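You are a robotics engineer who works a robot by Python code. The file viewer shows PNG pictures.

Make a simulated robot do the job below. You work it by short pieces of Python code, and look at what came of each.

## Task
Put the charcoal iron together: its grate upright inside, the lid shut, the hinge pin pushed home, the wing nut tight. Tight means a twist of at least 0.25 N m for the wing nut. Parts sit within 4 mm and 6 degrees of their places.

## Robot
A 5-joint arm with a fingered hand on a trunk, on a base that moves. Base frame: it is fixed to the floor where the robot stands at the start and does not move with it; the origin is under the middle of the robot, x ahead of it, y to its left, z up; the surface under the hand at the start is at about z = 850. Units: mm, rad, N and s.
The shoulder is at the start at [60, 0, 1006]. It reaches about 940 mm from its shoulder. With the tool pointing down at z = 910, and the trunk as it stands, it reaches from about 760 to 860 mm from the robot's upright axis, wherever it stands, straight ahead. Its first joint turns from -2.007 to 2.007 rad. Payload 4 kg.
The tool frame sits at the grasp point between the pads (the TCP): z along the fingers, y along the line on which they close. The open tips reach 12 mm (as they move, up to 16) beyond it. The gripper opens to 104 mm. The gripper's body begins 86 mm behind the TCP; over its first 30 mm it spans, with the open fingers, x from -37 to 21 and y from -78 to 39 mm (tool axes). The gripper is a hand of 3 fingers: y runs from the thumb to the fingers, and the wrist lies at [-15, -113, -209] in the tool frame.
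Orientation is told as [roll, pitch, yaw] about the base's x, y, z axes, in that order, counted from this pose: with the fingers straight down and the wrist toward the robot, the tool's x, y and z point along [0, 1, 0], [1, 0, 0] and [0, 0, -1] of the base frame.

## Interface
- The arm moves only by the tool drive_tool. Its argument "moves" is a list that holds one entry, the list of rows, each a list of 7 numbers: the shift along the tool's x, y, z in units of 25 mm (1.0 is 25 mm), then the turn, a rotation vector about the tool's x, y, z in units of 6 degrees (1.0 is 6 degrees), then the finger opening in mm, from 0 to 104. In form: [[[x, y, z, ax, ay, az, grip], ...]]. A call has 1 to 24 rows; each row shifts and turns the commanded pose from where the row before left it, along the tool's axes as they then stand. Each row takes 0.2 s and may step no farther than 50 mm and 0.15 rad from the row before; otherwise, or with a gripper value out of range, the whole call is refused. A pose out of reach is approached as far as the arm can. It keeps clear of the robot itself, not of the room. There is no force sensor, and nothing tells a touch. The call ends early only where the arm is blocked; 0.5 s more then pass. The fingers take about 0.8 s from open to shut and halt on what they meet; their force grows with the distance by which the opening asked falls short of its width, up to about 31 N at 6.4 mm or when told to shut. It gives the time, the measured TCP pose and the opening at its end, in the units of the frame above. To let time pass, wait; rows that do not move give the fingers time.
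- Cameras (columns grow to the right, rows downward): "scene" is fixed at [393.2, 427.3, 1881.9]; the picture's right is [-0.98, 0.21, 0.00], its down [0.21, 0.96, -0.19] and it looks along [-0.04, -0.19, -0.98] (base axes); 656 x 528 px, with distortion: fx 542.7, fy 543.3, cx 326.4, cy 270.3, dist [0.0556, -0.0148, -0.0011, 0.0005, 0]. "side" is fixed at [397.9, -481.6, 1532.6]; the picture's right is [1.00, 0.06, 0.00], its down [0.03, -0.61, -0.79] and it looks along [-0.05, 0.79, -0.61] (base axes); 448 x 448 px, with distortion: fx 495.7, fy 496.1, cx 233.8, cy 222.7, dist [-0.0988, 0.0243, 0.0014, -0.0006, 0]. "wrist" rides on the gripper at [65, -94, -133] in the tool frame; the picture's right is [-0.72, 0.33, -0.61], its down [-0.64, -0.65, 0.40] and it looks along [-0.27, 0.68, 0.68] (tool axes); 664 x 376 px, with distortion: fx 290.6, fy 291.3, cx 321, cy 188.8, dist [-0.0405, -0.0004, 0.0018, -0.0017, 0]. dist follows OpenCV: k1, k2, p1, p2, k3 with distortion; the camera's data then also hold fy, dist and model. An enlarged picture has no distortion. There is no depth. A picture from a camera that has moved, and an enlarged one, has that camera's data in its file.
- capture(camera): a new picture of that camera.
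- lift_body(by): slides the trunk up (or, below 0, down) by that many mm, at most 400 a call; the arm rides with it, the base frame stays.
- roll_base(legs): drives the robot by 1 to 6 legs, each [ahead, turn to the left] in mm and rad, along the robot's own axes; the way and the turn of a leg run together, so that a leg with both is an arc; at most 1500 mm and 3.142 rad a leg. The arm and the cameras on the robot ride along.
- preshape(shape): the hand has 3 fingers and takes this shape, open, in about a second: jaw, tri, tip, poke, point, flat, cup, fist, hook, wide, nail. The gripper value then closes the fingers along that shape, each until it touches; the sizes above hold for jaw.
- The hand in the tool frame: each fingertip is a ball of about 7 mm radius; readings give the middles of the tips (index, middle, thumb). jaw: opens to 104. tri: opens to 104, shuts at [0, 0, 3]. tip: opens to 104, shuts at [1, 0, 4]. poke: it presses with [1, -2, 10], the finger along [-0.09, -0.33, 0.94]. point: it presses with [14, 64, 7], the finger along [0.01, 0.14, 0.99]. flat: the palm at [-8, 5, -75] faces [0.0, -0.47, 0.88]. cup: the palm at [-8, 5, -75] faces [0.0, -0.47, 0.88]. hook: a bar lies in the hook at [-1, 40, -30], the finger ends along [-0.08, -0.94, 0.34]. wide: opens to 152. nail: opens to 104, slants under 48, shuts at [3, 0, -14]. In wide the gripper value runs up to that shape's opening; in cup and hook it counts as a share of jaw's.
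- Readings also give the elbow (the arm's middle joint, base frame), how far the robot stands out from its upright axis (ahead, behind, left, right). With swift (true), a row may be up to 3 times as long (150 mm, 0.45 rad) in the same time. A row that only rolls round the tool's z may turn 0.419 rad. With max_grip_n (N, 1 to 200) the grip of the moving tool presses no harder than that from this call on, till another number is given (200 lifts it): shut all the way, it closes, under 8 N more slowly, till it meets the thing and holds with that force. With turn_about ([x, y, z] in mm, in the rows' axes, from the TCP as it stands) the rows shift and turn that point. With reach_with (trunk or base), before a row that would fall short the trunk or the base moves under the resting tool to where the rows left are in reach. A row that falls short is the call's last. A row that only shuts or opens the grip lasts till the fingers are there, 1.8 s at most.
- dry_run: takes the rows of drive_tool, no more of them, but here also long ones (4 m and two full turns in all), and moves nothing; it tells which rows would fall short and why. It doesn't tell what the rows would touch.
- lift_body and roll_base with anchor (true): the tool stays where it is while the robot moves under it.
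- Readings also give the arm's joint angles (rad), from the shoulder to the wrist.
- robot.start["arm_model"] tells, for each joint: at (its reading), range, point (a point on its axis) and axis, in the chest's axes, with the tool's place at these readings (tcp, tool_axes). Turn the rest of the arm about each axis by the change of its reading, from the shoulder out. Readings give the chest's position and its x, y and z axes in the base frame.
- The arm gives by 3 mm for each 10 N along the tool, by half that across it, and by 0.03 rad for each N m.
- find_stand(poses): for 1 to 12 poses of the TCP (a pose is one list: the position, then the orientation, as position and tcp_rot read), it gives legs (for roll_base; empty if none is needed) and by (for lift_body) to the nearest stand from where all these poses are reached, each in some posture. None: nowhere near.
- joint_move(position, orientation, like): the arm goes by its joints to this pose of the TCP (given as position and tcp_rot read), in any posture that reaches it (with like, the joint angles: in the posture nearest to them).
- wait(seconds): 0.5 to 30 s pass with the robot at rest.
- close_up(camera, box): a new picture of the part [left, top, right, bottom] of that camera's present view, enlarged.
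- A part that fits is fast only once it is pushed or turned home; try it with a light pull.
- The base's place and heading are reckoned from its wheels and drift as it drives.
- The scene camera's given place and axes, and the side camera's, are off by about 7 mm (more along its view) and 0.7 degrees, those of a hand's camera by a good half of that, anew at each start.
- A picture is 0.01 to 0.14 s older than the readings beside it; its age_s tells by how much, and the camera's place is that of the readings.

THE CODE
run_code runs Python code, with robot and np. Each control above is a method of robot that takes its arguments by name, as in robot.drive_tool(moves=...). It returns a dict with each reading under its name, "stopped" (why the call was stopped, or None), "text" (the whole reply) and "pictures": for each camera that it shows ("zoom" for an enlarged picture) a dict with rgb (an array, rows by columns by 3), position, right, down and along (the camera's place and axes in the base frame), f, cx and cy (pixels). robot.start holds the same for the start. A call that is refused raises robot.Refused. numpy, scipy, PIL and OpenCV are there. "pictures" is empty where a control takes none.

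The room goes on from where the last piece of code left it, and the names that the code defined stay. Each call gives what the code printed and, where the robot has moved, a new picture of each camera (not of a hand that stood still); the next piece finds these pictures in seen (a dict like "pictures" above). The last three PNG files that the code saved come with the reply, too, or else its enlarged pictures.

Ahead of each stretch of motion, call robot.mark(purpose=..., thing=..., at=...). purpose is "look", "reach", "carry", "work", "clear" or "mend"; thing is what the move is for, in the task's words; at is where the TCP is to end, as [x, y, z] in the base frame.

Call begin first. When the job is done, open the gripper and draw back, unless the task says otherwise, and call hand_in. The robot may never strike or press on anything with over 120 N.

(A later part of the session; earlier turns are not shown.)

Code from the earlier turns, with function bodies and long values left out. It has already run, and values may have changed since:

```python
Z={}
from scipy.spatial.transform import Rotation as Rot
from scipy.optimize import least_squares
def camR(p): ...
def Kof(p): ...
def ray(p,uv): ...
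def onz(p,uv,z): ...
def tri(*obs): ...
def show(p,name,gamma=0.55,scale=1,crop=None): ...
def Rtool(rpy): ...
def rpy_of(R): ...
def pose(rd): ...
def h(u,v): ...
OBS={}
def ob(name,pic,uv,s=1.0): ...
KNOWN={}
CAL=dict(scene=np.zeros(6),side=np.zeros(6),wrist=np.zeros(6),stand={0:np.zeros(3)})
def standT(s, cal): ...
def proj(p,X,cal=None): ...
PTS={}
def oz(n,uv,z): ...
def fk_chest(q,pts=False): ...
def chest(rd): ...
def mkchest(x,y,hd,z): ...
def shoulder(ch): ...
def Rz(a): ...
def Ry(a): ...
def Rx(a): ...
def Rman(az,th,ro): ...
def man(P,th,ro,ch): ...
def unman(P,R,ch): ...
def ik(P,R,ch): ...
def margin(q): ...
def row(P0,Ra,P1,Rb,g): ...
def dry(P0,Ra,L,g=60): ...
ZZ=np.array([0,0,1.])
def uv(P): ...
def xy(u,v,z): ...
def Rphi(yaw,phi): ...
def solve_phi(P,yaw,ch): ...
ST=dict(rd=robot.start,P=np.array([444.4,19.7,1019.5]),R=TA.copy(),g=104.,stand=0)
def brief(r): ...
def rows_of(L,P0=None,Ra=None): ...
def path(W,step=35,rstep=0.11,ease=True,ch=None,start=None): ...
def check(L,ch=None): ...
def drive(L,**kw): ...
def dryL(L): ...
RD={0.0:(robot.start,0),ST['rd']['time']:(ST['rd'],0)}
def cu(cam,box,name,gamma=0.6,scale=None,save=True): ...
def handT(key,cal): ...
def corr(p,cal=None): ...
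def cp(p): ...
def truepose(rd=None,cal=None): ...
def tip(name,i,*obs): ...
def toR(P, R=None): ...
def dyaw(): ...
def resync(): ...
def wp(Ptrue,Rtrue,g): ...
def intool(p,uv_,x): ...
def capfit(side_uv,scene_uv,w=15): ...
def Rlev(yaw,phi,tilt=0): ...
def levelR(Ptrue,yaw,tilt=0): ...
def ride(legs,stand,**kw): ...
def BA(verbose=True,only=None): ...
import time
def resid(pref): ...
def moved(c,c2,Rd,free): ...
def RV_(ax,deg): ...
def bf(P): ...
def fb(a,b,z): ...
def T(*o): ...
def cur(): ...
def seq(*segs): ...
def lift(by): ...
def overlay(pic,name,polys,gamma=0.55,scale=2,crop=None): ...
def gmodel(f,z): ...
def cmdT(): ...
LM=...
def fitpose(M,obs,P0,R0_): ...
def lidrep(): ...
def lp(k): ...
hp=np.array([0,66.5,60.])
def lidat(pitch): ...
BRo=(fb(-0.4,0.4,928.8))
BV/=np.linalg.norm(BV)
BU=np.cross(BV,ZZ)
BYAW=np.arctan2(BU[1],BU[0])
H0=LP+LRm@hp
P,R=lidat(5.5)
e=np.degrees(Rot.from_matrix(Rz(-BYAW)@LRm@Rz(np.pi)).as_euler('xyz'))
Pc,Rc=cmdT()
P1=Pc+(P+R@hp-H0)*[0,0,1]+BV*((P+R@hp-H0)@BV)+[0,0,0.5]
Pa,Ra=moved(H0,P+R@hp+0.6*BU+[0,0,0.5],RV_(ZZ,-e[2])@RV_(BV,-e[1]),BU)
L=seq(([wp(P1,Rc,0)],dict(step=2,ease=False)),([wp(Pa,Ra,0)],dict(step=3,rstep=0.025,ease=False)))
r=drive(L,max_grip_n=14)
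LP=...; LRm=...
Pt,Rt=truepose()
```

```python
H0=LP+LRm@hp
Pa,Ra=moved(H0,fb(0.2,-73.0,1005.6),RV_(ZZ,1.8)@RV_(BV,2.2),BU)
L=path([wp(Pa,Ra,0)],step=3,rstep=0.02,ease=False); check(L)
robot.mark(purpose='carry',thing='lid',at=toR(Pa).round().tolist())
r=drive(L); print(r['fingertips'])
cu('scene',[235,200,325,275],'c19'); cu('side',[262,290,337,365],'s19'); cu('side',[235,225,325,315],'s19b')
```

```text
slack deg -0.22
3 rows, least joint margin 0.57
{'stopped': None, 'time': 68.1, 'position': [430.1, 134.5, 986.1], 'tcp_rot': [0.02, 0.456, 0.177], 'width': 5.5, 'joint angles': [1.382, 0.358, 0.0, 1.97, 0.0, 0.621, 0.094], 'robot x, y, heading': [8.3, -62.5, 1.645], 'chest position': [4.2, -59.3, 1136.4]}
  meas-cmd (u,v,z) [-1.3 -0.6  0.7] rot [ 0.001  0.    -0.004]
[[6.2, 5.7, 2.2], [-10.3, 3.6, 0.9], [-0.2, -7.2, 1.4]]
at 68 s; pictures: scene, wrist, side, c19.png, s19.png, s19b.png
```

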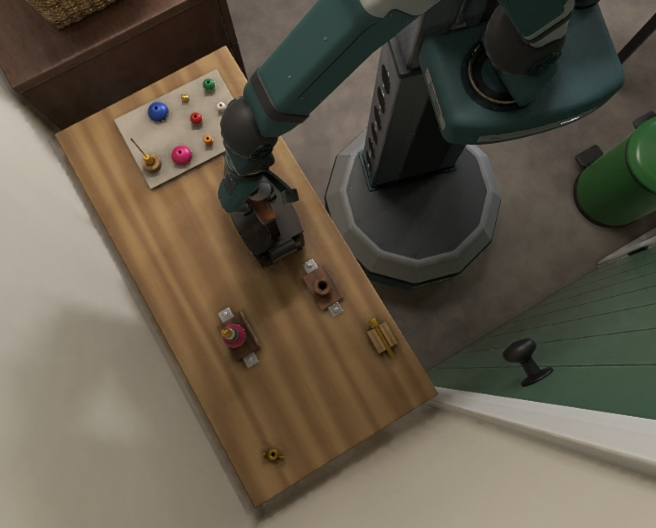

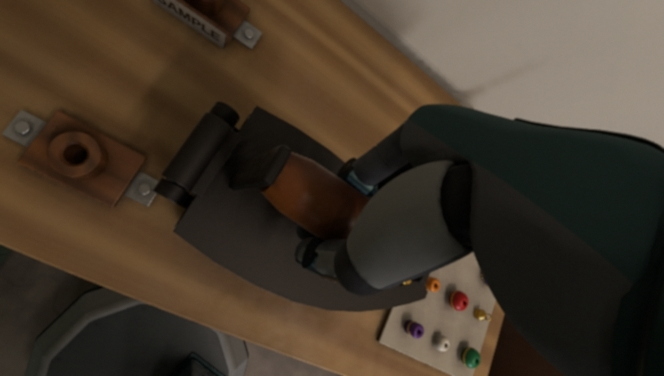

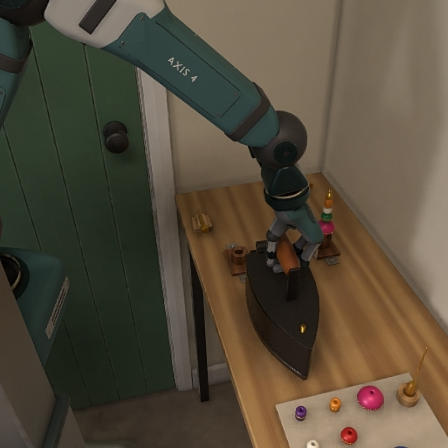

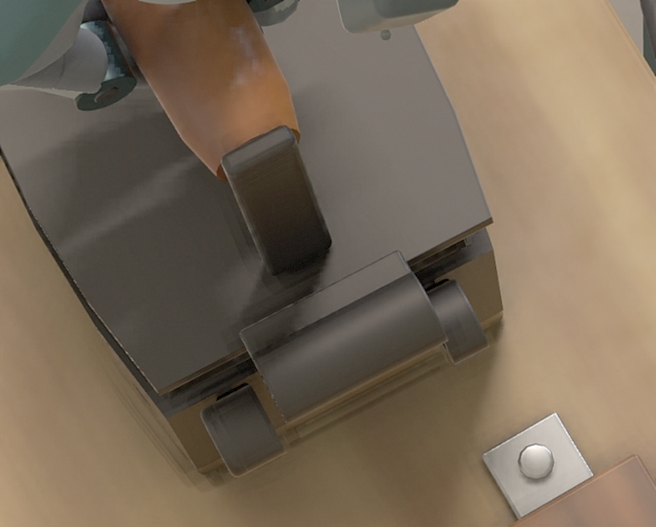

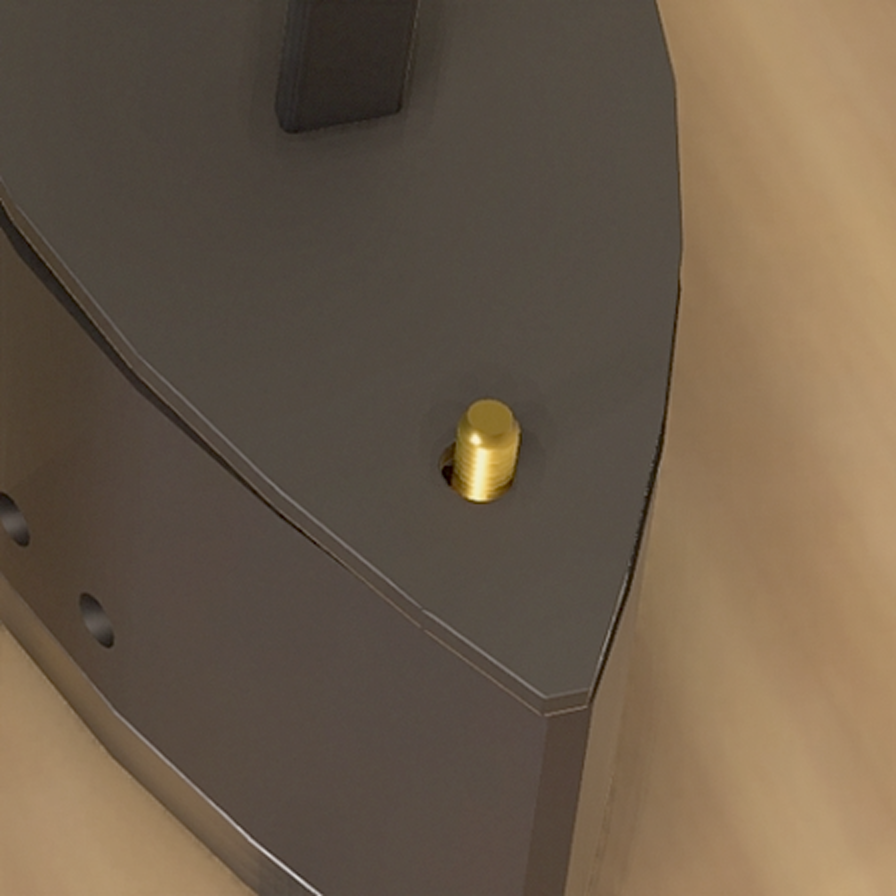

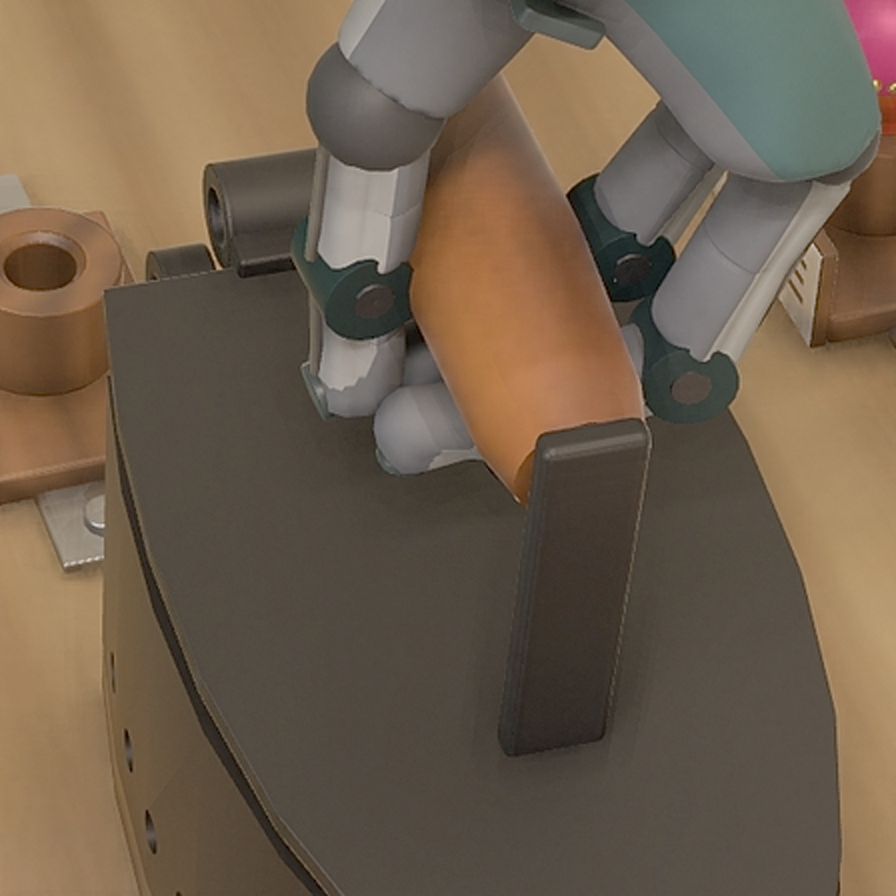

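```python
LP,LRm=fitpose(LM,[('rf','s19b',h(105,291)),('hole','s19',h(477,468)),('nose','s19',h(565,695),1.5),('post_f','s19b',h(593,433),2),('bore_f','s19b',h(214,216),1.5),('rn','c19',(161,391)),('rf','c19',(492,218)),('post_r','c19',(257,146),2)],LP,LRm)
lidrep(); H0=LP+LRm@hp; print(bf(H0))
kc=(bf(lp('bore_n'))[0]+bf(lp('bore_f'))[0])/2; print('knuckle centre',kc)
P,R=lidat(2.0); Pc,Rc=cmdT(); d=P+R@hp-H0; d=d-BU*(d@BU); lat=-(kc-0.4)/1.8*BU
L=path([wp(Pc+lat+d*0.15,Rc,0),wp(Pc+lat+d,Rc,0)],step=2.5,ease=False); check(L)
robot.mark(purpose='carry',thing='lid',at=np.round(L[-1][0]).tolist())
r=drive(L); print(r['fingertips'])
cu('scene',[235,200,325,275],'c20'); cu('side',[262,290,337,365],'s20'); cu('side',[235,225,325,315],'s20b')
```

```text
res [-0.8  0.7 -0.5 -0.3  0.7  0.1  0.4  1.  -0.1 -1.2 -1.8  0.1  0.8 -0.4  0.2  0.9]
lid [ -1.2  -1.  951.2] [ 5.16 -0.56  0.26]
{'rn': [45.9, -0.8, 951.7], 'rf': [-48.3, -1.2, 950.8], 'hole': [-0.3, -175.6, 935.5], 'nose': [-0.1, -211.1, 932.3], 'post_r': [-1.8, -22.8, 1025.6], 'post_f': [-1.3, -122.7, 1016.5], 'bore_n': [21.5, 12.6, 954.3], 'bore_f': [-24.1, 12.4, 953.8]}
[  -1.4  -72.6 1005. ]
knuckle centre -1.3000000000000007
4 rows, least joint margin 0.57
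{'stopped': None, 'time': 69.4, 'position': [429.6, 138.2, 978.0], 'tcp_rot': [0.022, 0.456, 0.177], 'width': 5.7, 'joint angles': [1.377, 0.375, 0.0, 1.97, 0.0, 0.604, 0.099], 'robot x, y, heading': [8.3, -62.5, 1.645], 'chest position': [4.0, -59.3, 1136.4]}
  meas-cmd (u,v,z) [-1.6 -0.3  0.8] rot [ 0.001  0.    -0.005]
[[5.7, 5.2, 3.3], [-10.3, 3.6, 0.9], [-0.2, -7.2, 1.4]]
at 69 s; pictures: scene, wrist, side, c20.png, s20.png, s20b.png
```

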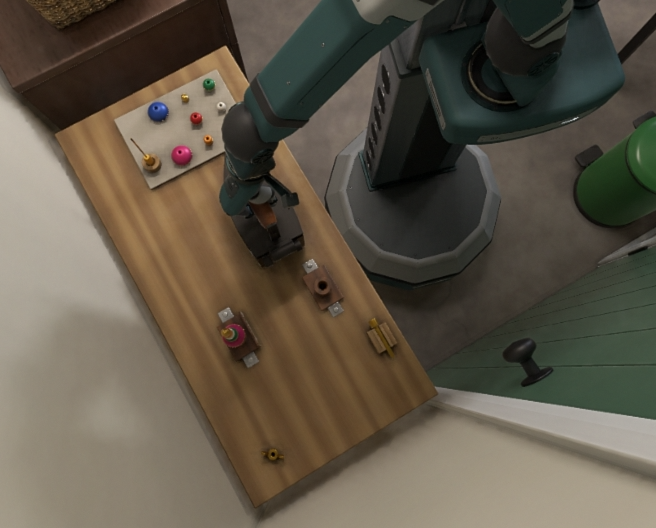

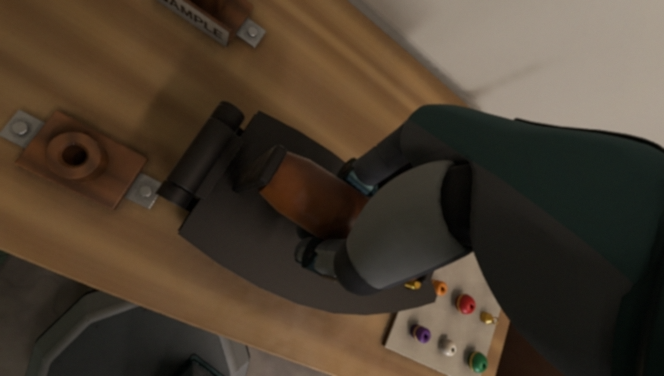

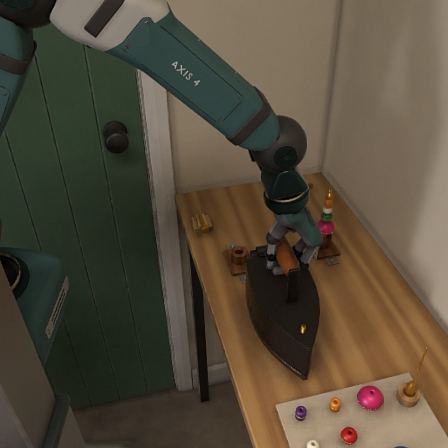

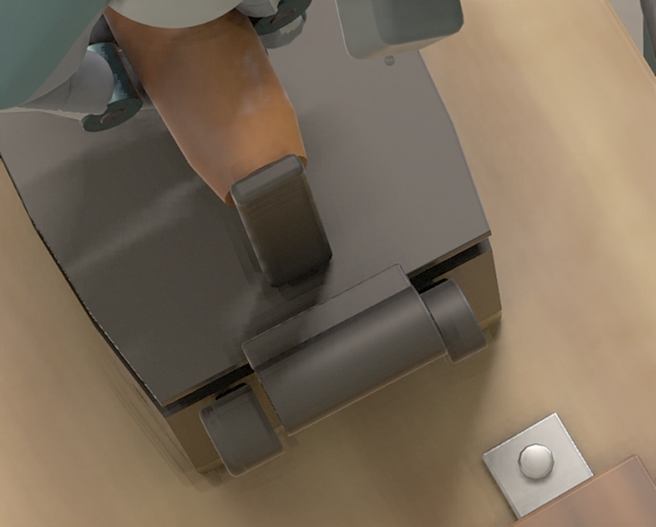

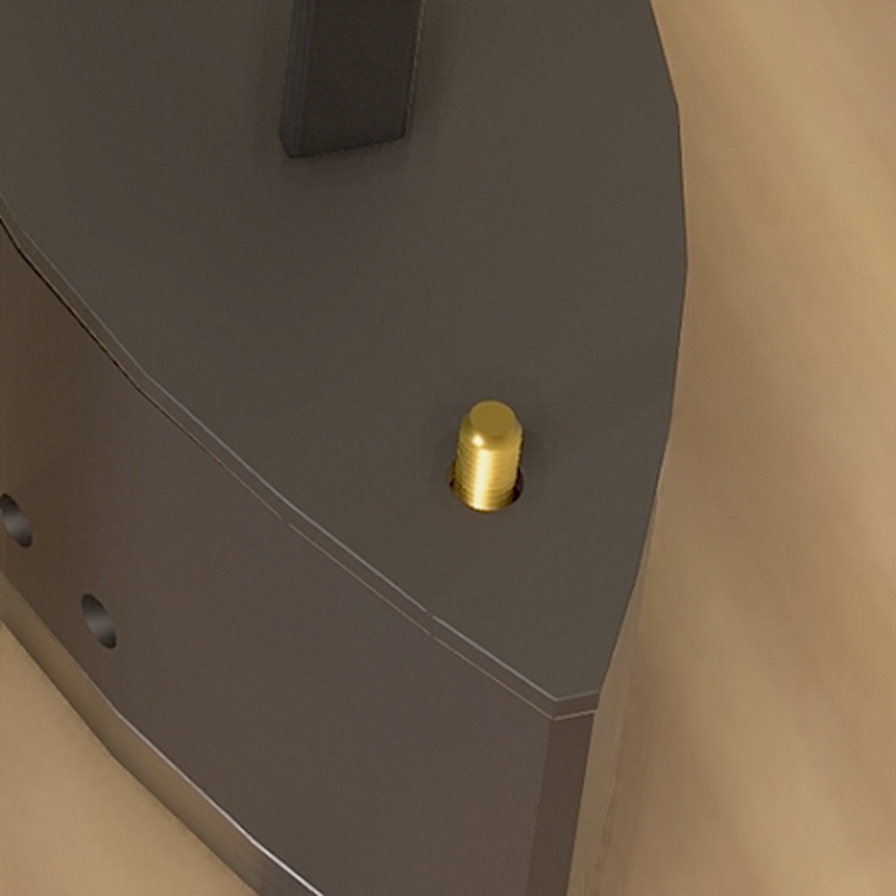

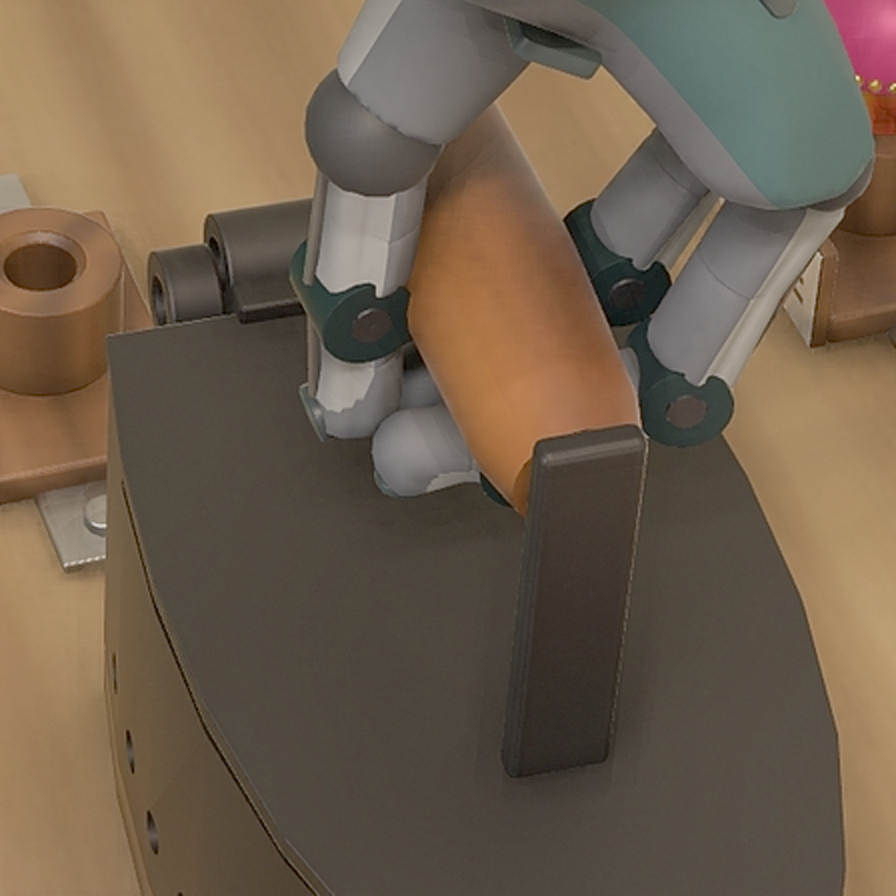

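```python
Pc,Rc=cmdT()
L=path([wp(Pc+2.4*BV+0.4*BU+[0,0,-5.8],Rc,0)],step=2.2,ease=False); check(L)
robot.mark(purpose='carry',thing='lid',at=np.round(L[-1][0]).tolist())
r=drive(L); print(r['fingertips'])
cu('scene',[235,200,325,275],'c21'); cu('side',[262,290,337,365],'s21'); cu('side',[235,225,325,315],'s21b')
```

```text
3 rows, least joint margin 0.58
{'stopped': None, 'time': 70.2, 'position': [431.3, 139.7, 973.0], 'tcp_rot': [0.022, 0.459, 0.178], 'width': 5.7, 'joint angles': [1.374, 0.389, 0.0, 1.967, 0.0, 0.597, 0.103], 'robot x, y, heading': [8.3, -62.5, 1.645], 'chest position': [4.0, -59.2, 1136.4]}
  meas-cmd (u,v,z) [ 0.1 -1.8  1.6] rot [-0.001  0.003 -0.004]
[[5.7, 5.2, 3.3], [-10.3, 3.6, 0.9], [-0.2, -7.2, 1.4]]
at 70 s; pictures: scene, wrist, side, c21.png, s21.png, s21b.png
```

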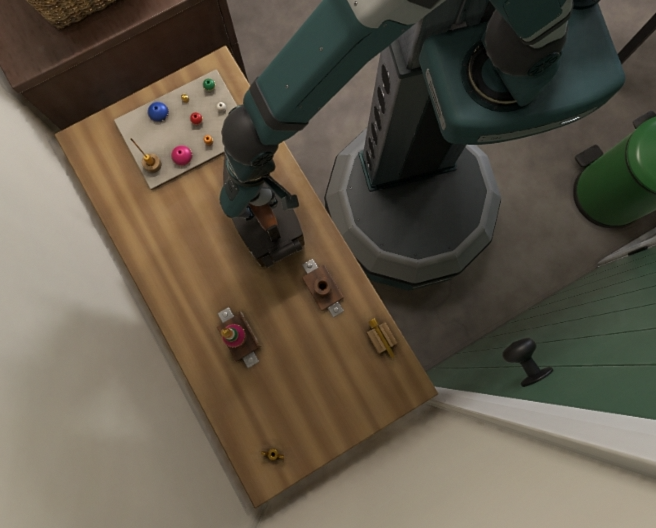

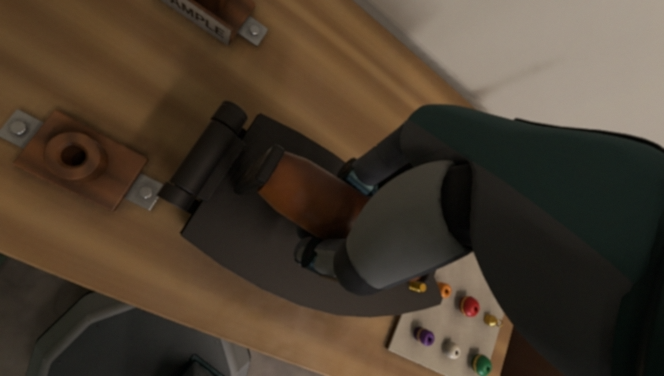

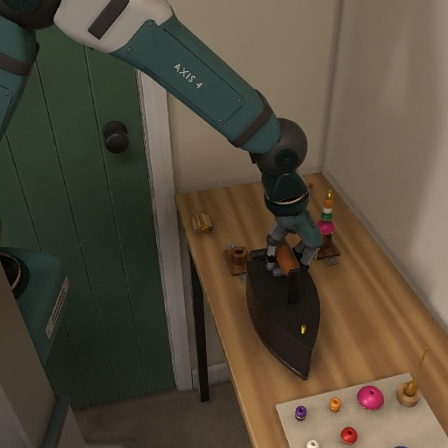

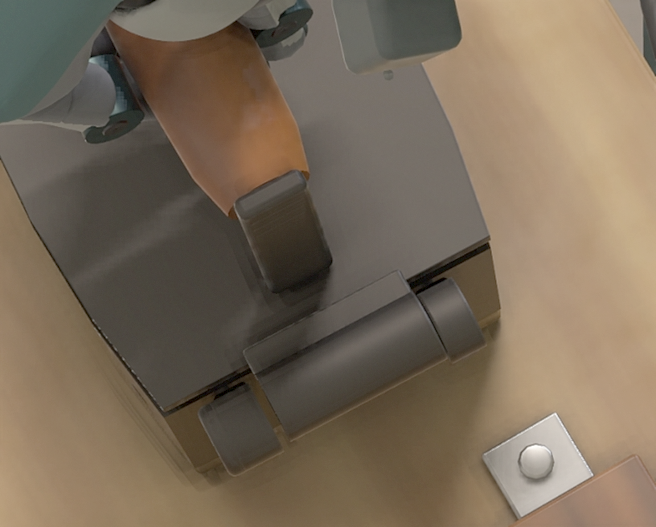

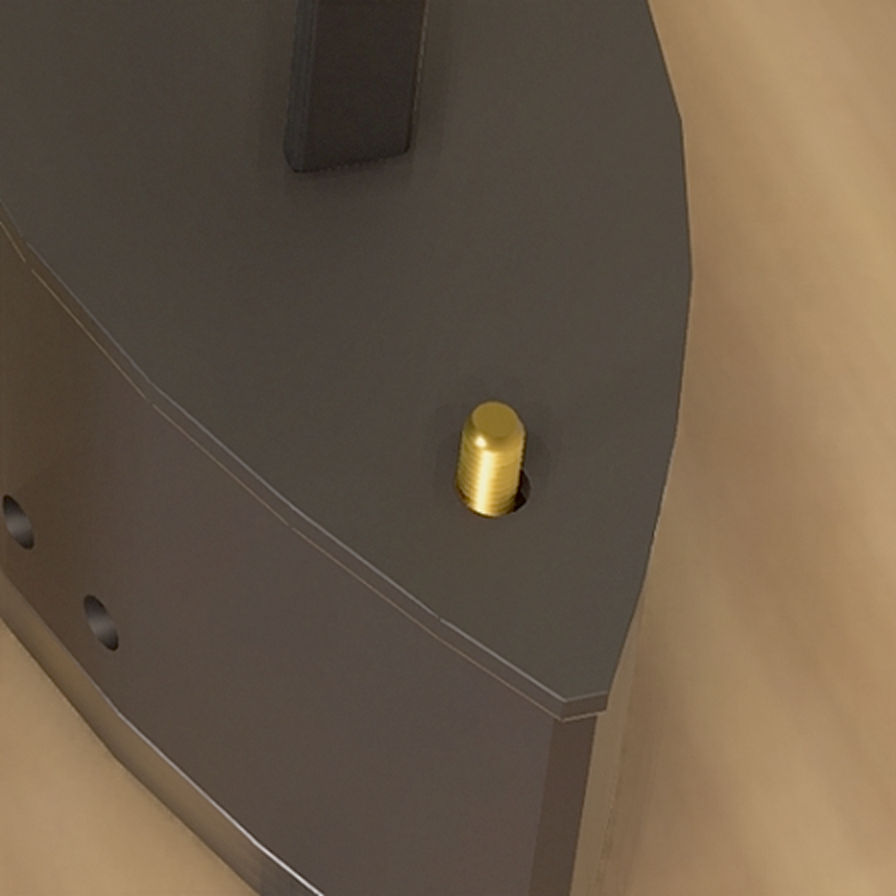

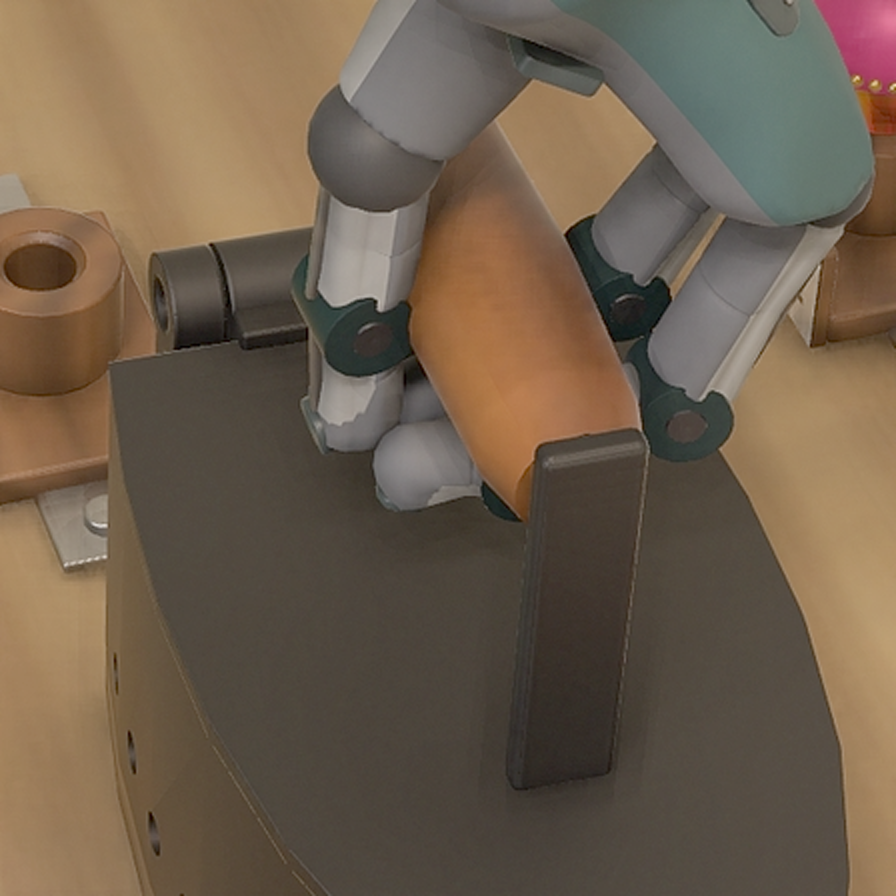

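```python
ph,e=T(('pin',(256,146)),('w1pin',(221,204)),('w2pin',(220,201))); print('head',uv(ph),e,'tip',uv(PTS['pintip']))
print('shank',[uv(oz('pin',p_,ph[2])) for p_ in [(274,179),(400,397),(415,425),(240,120),(241,188),(297,157),(214,141),(272,107)]])
print('rails',uv(T(('pin',(296,168)),('w1pin',(189,203)))[0]),uv(T(('pin',(316,159)),('spin',h(289,499)),('w1pin',(181,216)))[0]),uv(PTS['cr1']),uv(PTS['cr2']))
Pc,Rc=cmdT(); st=cur()
L=[(ST['P']+[0,0,-0.4*i],ST['R'],g) for i,g in enumerate([12.,24.,38.,52.])]
robot.mark(purpose='clear',thing='lid',at=toR(xy(405,120,1040)).round().tolist())
r=drive(L)
st=cur(); Pc,Rc=cmdT()
P1=Pc-Rc[:,2]*52+[0,0,8]; print(uv(P1))
Pp=xy(392,140,1035)
L=path([(toR(P1),st[3],st[4],54),(toR(xy(428,20,1055)),st[3]+0.15,st[4]-0.1,54),(toR(Pp),0.62,-0.45,54)],step=24); check(L)
print([uv(standT(3,CAL)[0]@P+standT(3,CAL)[1]).tolist() for P,R,g in L])
cu('scene',[235,200,325,275],'c22'); cu('side',[235,225,325,315],'s22b')
```

```text
head [378.2 258.7 864.4] [0.2, 0.0, 0.2] tip [376.8 331.  865.1]
shank [array([378.2, 267.5, 864.4]), array([377.3, 324.5, 864.4]), array([377.5, 331.6, 864.4]), array([378.4, 252. , 864.4]), array([385.9, 265.7, 864.4]), array([371.1, 265.7, 864.4]), array([386. , 253.3, 864.4]), array([370.4, 252.8, 864.4])]
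rails [372.3 267.8 863.2] [367.3 267.7 863.8] [357.4 267.5 859.1] [356.8 311.6 859.4]
{'stopped': None, 'time': 73.2, 'position': [429.8, 139.9, 971.1], 'tcp_rot': [0.024, 0.456, 0.18], 'width': 51.5, 'joint angles': [1.372, 0.391, 0.0, 1.972, 0.0, 0.586, 0.105], 'robot x, y, heading': [8.3, -62.5, 1.645], 'chest position': [3.6, -59.6, 1136.4]}
  meas-cmd (u,v,z) [-1.3 -1.1  0.9] rot [ 0.002  0.    -0.002]
[ 475.2   -5.1 1024.9]
13 rows, least joint margin 0.15
[[459.4, -2.9, 979.0], [469.8, -5.6, 998.7], [474.9, -5.5, 1020.6], [465.7, 0.2, 1038.7], [447.8, 8.8, 1049.2], [428.9, 19.4, 1055.0], [413.5, 35.7, 1054.8], [403.4, 55.7, 1053.6], [397.1, 77.2, 1051.0], [393.5, 99.0, 1046.9], [392.0, 120.7, 1041.3], [391.9, 133.6, 1037.2], [392.0, 140.0, 1035.0]]
at 73 s; pictures: scene, wrist, side, c22.png, s22b.png
```

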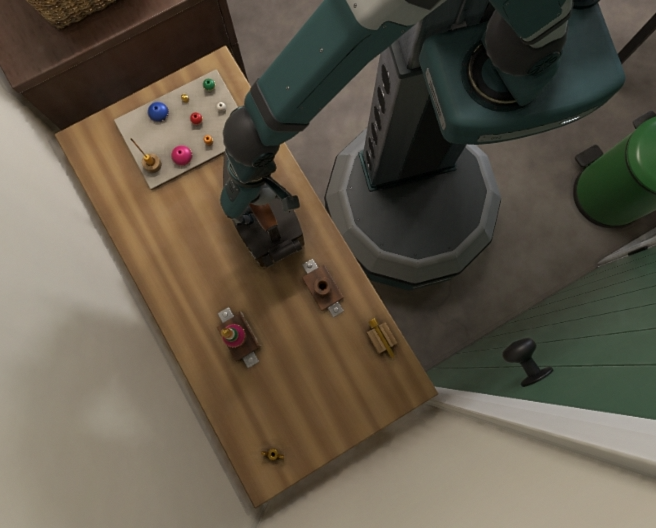

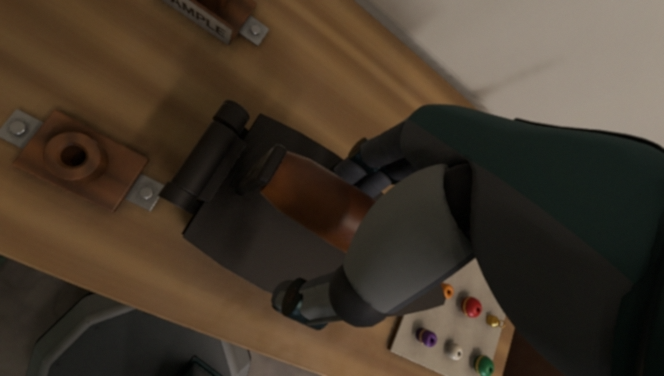

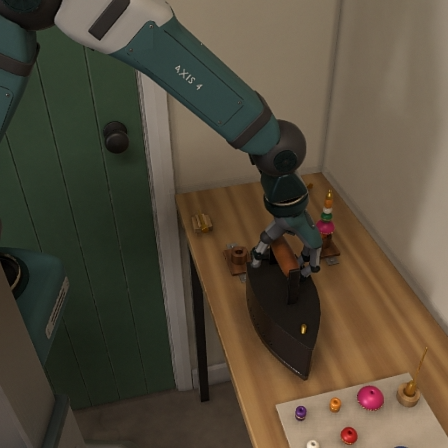

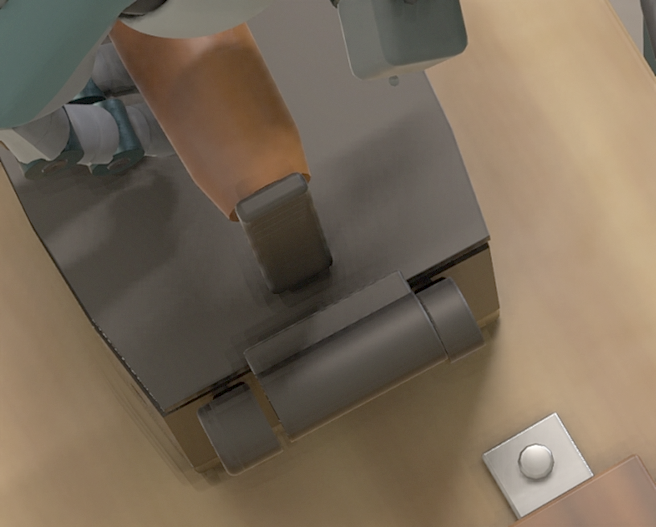

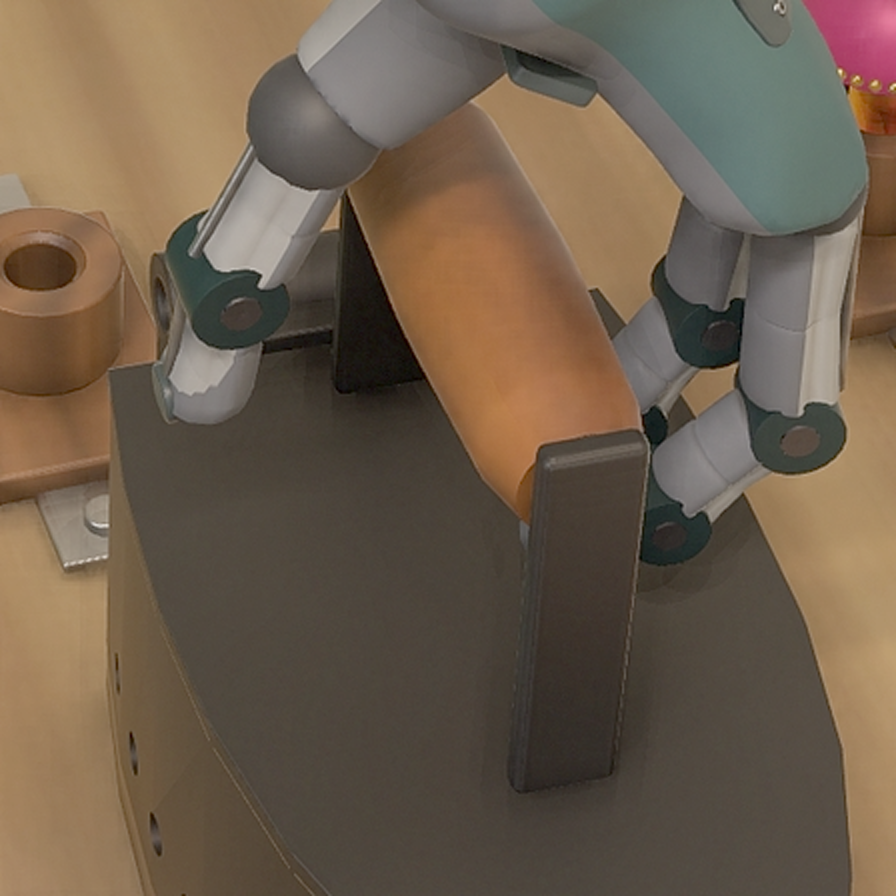

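```python
Pp=xy(385,205,985)
Rp,f=levelR(xy(378.2,258,866),np.radians(17.4)); print(np.degrees(f)); wpk=wp(xy(378.2,258,866),Rp,30); print(wpk)
L=path([(toR(P1),st[3],st[4],56),(toR(xy(432,22,1060)),st[3]+0.15,st[4]-0.1,64),(toR(xy(400,130,1035)),0.6,-0.42,80),(toR(Pp),wpk[1]-0.06,wpk[2],100)],step=27); check(L)
robot.mark(purpose='reach',thing='hinge pin',at=toR(Pp).round().tolist())
r=drive(L,max_grip_n=200)
r=robot.preshape(shape='tip'); print(r['text']); ST['rd']=r; ST['g']=r['width']
cu('wrist',[150,100,450,376],'w23'); cu('side',[170,150,280,260],'s23'); cu('side',[240,235,330,345],'s23b')
```

```text
24.687362643804825
(array([278.11 , 363.225, 866.   ]), np.float64(0.7588266747477765), np.float64(-0.6522690902650916), 30)
15 rows, least joint margin 0.1
{'stopped': None, 'time': 76.7, 'position': [301.1, 312.1, 983.4], 'tcp_rot': [0.4, 0.055, 0.224], 'width': 97.2, 'joint angles': [0.918, 0.147, 0.0, 2.471, 0.0, -0.173, 0.648], 'robot x, y, heading': [8.3, -62.5, 1.645], 'chest position': [3.5, -59.6, 1136.4]}
  meas-cmd (u,v,z) [-1.1 -2.8 -1.6] rot [-0.002  0.002  0.002]
time: 77.6
position: [301.0, 312.3, 983.6]
tcp_rot: [0.4, 0.055, 0.224]
width: 95.3
shape: tip
fingertips: [[1.3, 55.7, 3.0], [-8.7, -2.9, -43.3], [-0.3, -59.4, 1.7]]
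joint angles: [0.918, 0.147, 0.0, 2.471, 0.0, -0.173, 0.648]
elbow: [63.0, 56.6, 1466.7]
trunk travel left (down, up): [-648.0, 342.0]
robot x, y, heading: [8.3, -62.5, 1.645]
stands out: [369.0, 286.0, 326.0, 388.0]
chest position: [3.5, -59.6, 1136.4]
chest axes: [[-0.074, 0.9973, 0.0], [-0.9973, -0.074, 0.0], [0.0, 0.0, 1.0]]
at 78 s; pictures: scene, wrist, side, w23.png, s23.png, s23b.png
```

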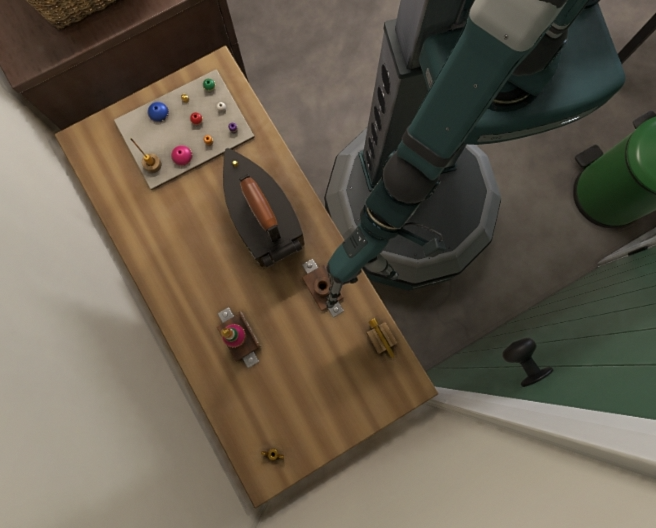

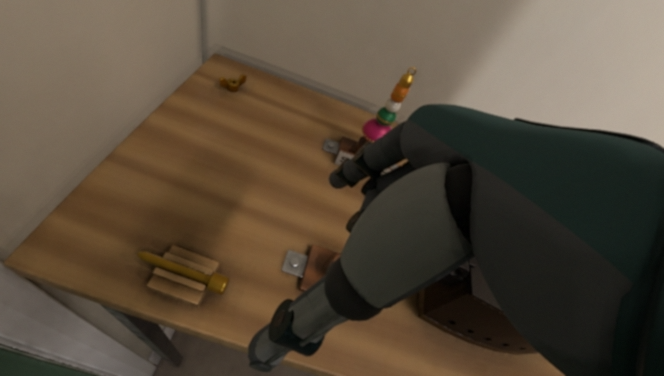

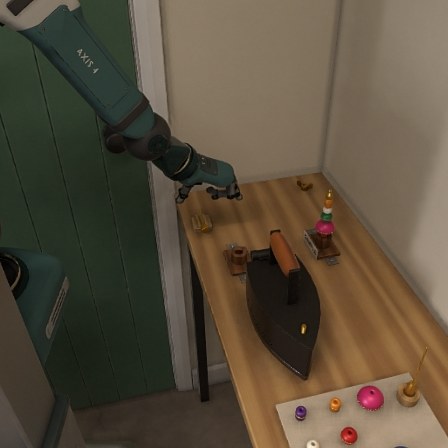

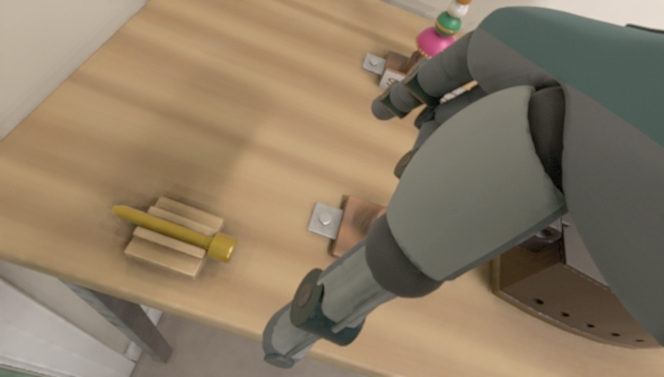

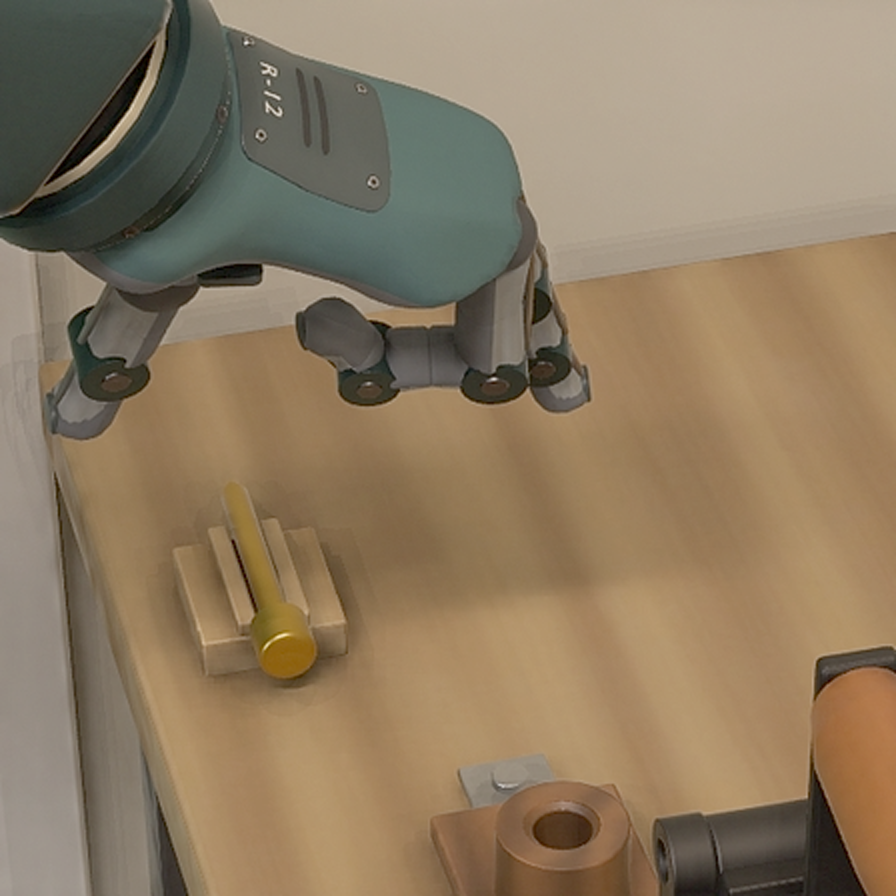

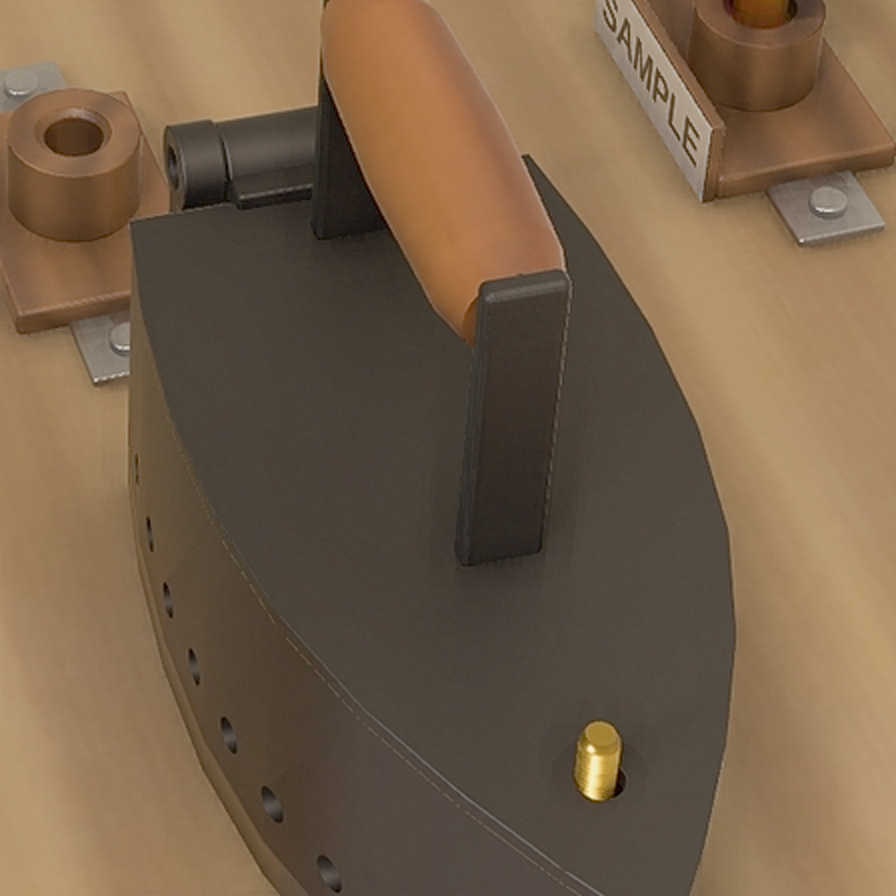

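```python
cu('scene',[315,215,405,290],'c23'); cu('scene',[235,205,325,280],'c23b'); cu('wrist',[125,225,255,315],'w23b')
```

```text
at 78 s; pictures: c23.png, c23b.png, w23b.png
```

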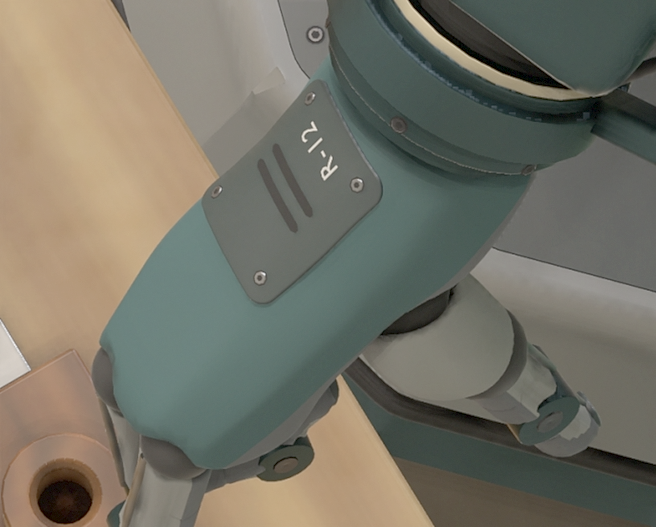

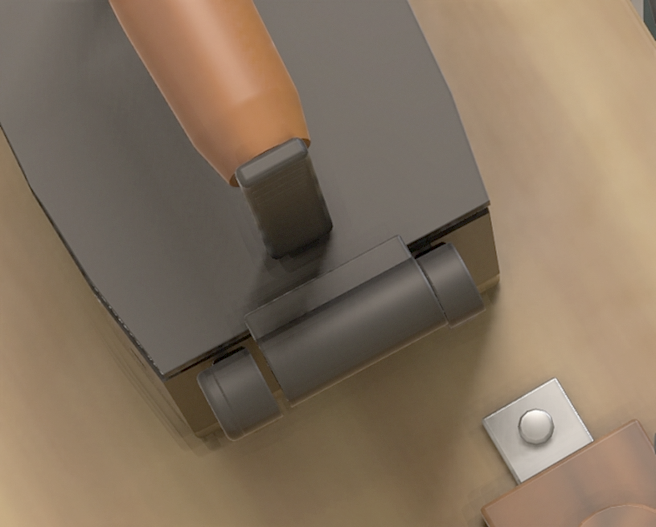

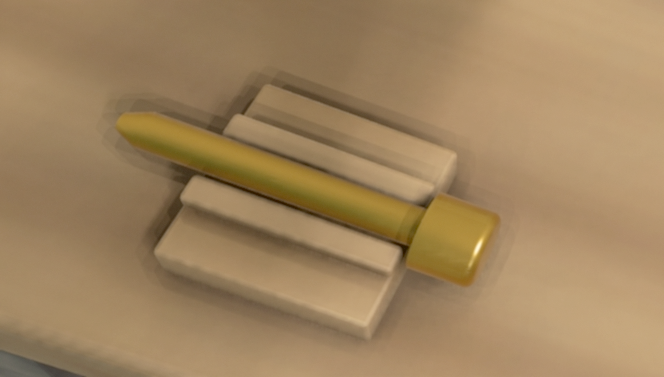

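```python
from scipy.sparse import lil_matrix
KP=np.array([1,1,1,3,3,3.])
def BA(verbose=True,only=None,big=2.5):
    names=[n for n in OBS if n not in KNOWN and len(OBS[n])>1]
    st=[s for s in CAL['stand'] if s!=0]
    keys=sorted({Z[a]['key'] for n in OBS for a,_,_ in OBS[n] if Z[a]['cam']=='wrist' or n.startswith('T:')}|{KNOWN[n][0]['time'] for n in KNOWN})
    def init(n):
        if n in PTS: return PTS[n]
        if n.startswith('T:'): return np.array([-15,10,-110.])
        return tri(*[(cp(Z[a]),uv_) for a,uv_,s in OBS[n]])[0]
    X0=[init(n) for n in names]
    x0=np.r_[CAL['scene'],CAL['side'],CAL['wrist'],np.ravel([CAL['stand'][s] for s in st]),np.ravel([CAL['key'].get(k,np.zeros(6)) for k in keys]),np.ravel(X0)]
    n1=18+3*len(st); n0=n1+6*len(keys)
    def un(x):
        cal=dict(scene=x[:6],side=x[6:12],wrist=x[12:18],stand={0:np.zeros(3)},key={})
        for i,s in enumerate(st): cal['stand'][s]=x[18+3*i:21+3*i]
        for i,k in enumerate(keys): cal['key'][k]=x[n1+6*i:n1+6*i+6]
        return cal,dict(zip(names,x[n0:].reshape(-1,3)))
    by={}
    for n in list(names)+list(KNOWN):
        for a,uv_,s in OBS.get(n,[]): by.setdefault(a,[]).append((n,uv_,s))
    by={a:([t[0] for t in l],np.array([t[1] for t in l],float),np.array([t[2] for t in l],float)[:,None]) for a,l in by.items()}
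    def f(x,det=False):
        cal,P=un(x); r=[];D=[]
        TP={k:truepose(RD[k][0],cal) for k in keys}
        for n,(rd,pt,s) in KNOWN.items():
            t,R=TP[rd['time']]; P[n]=t+R@np.array(pt)
        for a,(ns,uvs,ss) in by.items():
            X=np.array([TP[Z[a]['key']][0]+TP[Z[a]['key']][1]@P[n] if n.startswith('T:') else P[n] for n in ns])
            e=proj(Z[a],X,cal)-uvs; r.append((e/ss).ravel())
            if det: D+=[(n,a,e_,s_[0]) for n,e_,s_ in zip(ns,e,ss)]
        r+= [x[:6]/[5,5,8,9,9,9],x[6:12]/[5,5,8,9,9,9],x[12:18]/[3,3,4,5,5,5]]
        for i,s in enumerate(st): r.append(x[18+3*i:21+3*i]/[20,20,40])
        for k in keys: r.append(cal['key'][k]/KP)
        return D if det else np.concatenate(r)
    s=least_squares(f,x0,loss='soft_l1',f_scale=2,max_nfev=8,ftol=1e-4); cal,P=un(s.x); CAL.update(cal); PTS.update(P)
    if verbose:
        print({k:CAL[k] for k in ('scene','side','wrist','stand')}); print({k:v.round(1) for k,v in list(CAL['key'].items())})
        for n in P:
            if only is None or any(n.startswith(o) for o in only): print(n,P[n].round(1) if n.startswith('T:') else uv(P[n]),end='; ')
        print('\nbig:',[(n,a,e.round(1)) for n,a,e,s_ in f(s.x,True) if np.abs(e).max()>big*s_])
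for pic,d in {'s23':dict(B=h(248,42),A=h(260,135),D=h(361,89),C=h(373,182)),'c23':dict(A=(310,98),B=(357,185),C=(217,191),D=(261,278))}.items():
    for k,v in d.items(): ob('T:'+k,pic,v,1.0)
tip('th23',2,('s23',h(83,409),2.5),('c23',(570,430),3))
ob('scrB','w23',(325,218));ob('cr1','w23b',(369,327),2);ob('cr2','w23b',(155,254),2);ob('pintip','w23b',(119,124),3);ob('pintip','s23',h(232,486),2)
ob('phead','pin',(256,146),2);ob('phead','w1pin',(221,204),1.5);ob('phead','w2pin',(220,201),1.5);ob('phead','w23b',(454,240),2);ob('phead','s23',h(283,640),1.5)
ob('scrB','s23',h(508,775));ob('scrC','s23b',h(828,199))
t=time.time();BA(only=['phead','pintip','cr','scr','T:','nut','b2','stud']);print(time.time()-t)
```

```text
{'scene': array([  5.447,  -1.48 ,  -2.427, -11.138,  -7.493,  -7.191]), 'side': array([-2.181, -2.652, -9.716, -4.651,  3.923, -1.866]), 'wrist': array([-2.937,  5.078,  5.043,  2.073,  5.451,  1.863]), 'stand': {0: array([0., 0., 0.]), 1: array([  6.04 , -13.582, -28.701]), 2: array([  4.295, -14.184, -25.007]), 3: array([  4.721, -14.506, -32.604])}}
{0.0: array([ 0.1,  0.1,  0.7, -0. , -1. ,  0.7]), 3.3: array([-0. ,  0.4, -0.7,  0.2,  0.5, -0.2]), 16.8: array([-0.7,  0.4, -1.2,  0.3,  4.4, -0.6]), 19.5: array([ 0.3,  0.1,  0.4, -1. , -0.6,  0.2]), 22.0: array([ 0.4, -0.6, -0.1,  0.6,  0.3,  0.4]), 26.3: array([0.7, 0.3, 0.7, 1.7, 0.3, 0.9]), 30.3: array([ 0.2, -0.1, -0.5,  0.4,  0. , -0.2]), 33.9: array([-0. , -0.2, -0.5, -0.2, -0.6, -1.1]), 41.9: array([-0.9, -0. ,  0.2,  3.2,  2.5,  0.5]), 59.9: array([ 0.5,  0.1,  0.6,  1.7, -1.1, -0.1]), 77.6: array([-0.8, -0.2, -0. , -1.6, -1.1, -0.3])}
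stud [ 463.9 -114.2  945. ]; nut [652.9 376.9 861.2]; pintip [376.6 331.4 864.9]; cr1 [357.5 267.8 859.1]; cr2 [356.9 311.9 859.4]; scrA [430.8 102.9 853.3]; scrB [427.3 202.4 853.4]; T:B [   4.3  -25.7 -132. ]; T:A [ -20.5  -25.1 -132.4]; T:D [   4.4   -0.4 -114.2]; T:C [ -20.4   -0.  -114.3]; scrC [617.  109.8 854. ]; stud2 [ 463.3 -114.2  945.1]; b2_rf [512.8  61.2 928.7]; b2_rn [418.8  61.7 928.8]; phead [378.  259.1 864.2]; 
big: [('h_rf', 'w6', array([-4.3,  0.1])), ('post_r', 'w10', array([4.8, 1. ])), ('cr2', 'w23b', array([5.8, 1. ])), ('tab_f', 'w1grate', array([5. , 1.4])), ('ix2', 'w2grate', array([-9.1,  3.5])), ('th10', 's10', array([-7.4,  1.4])), ('ix10', 's10', array([-6.6, -5.3])), ('th23', 'c23', array([-9.5, -9.2])), ('th3', 's3', array([-0.7, -8.7])), ('th10', 'c10', array([ 9.9, -5.9]))]
3.6262640953063965
at 78 s; pictures: none, as the robot has not moved
```

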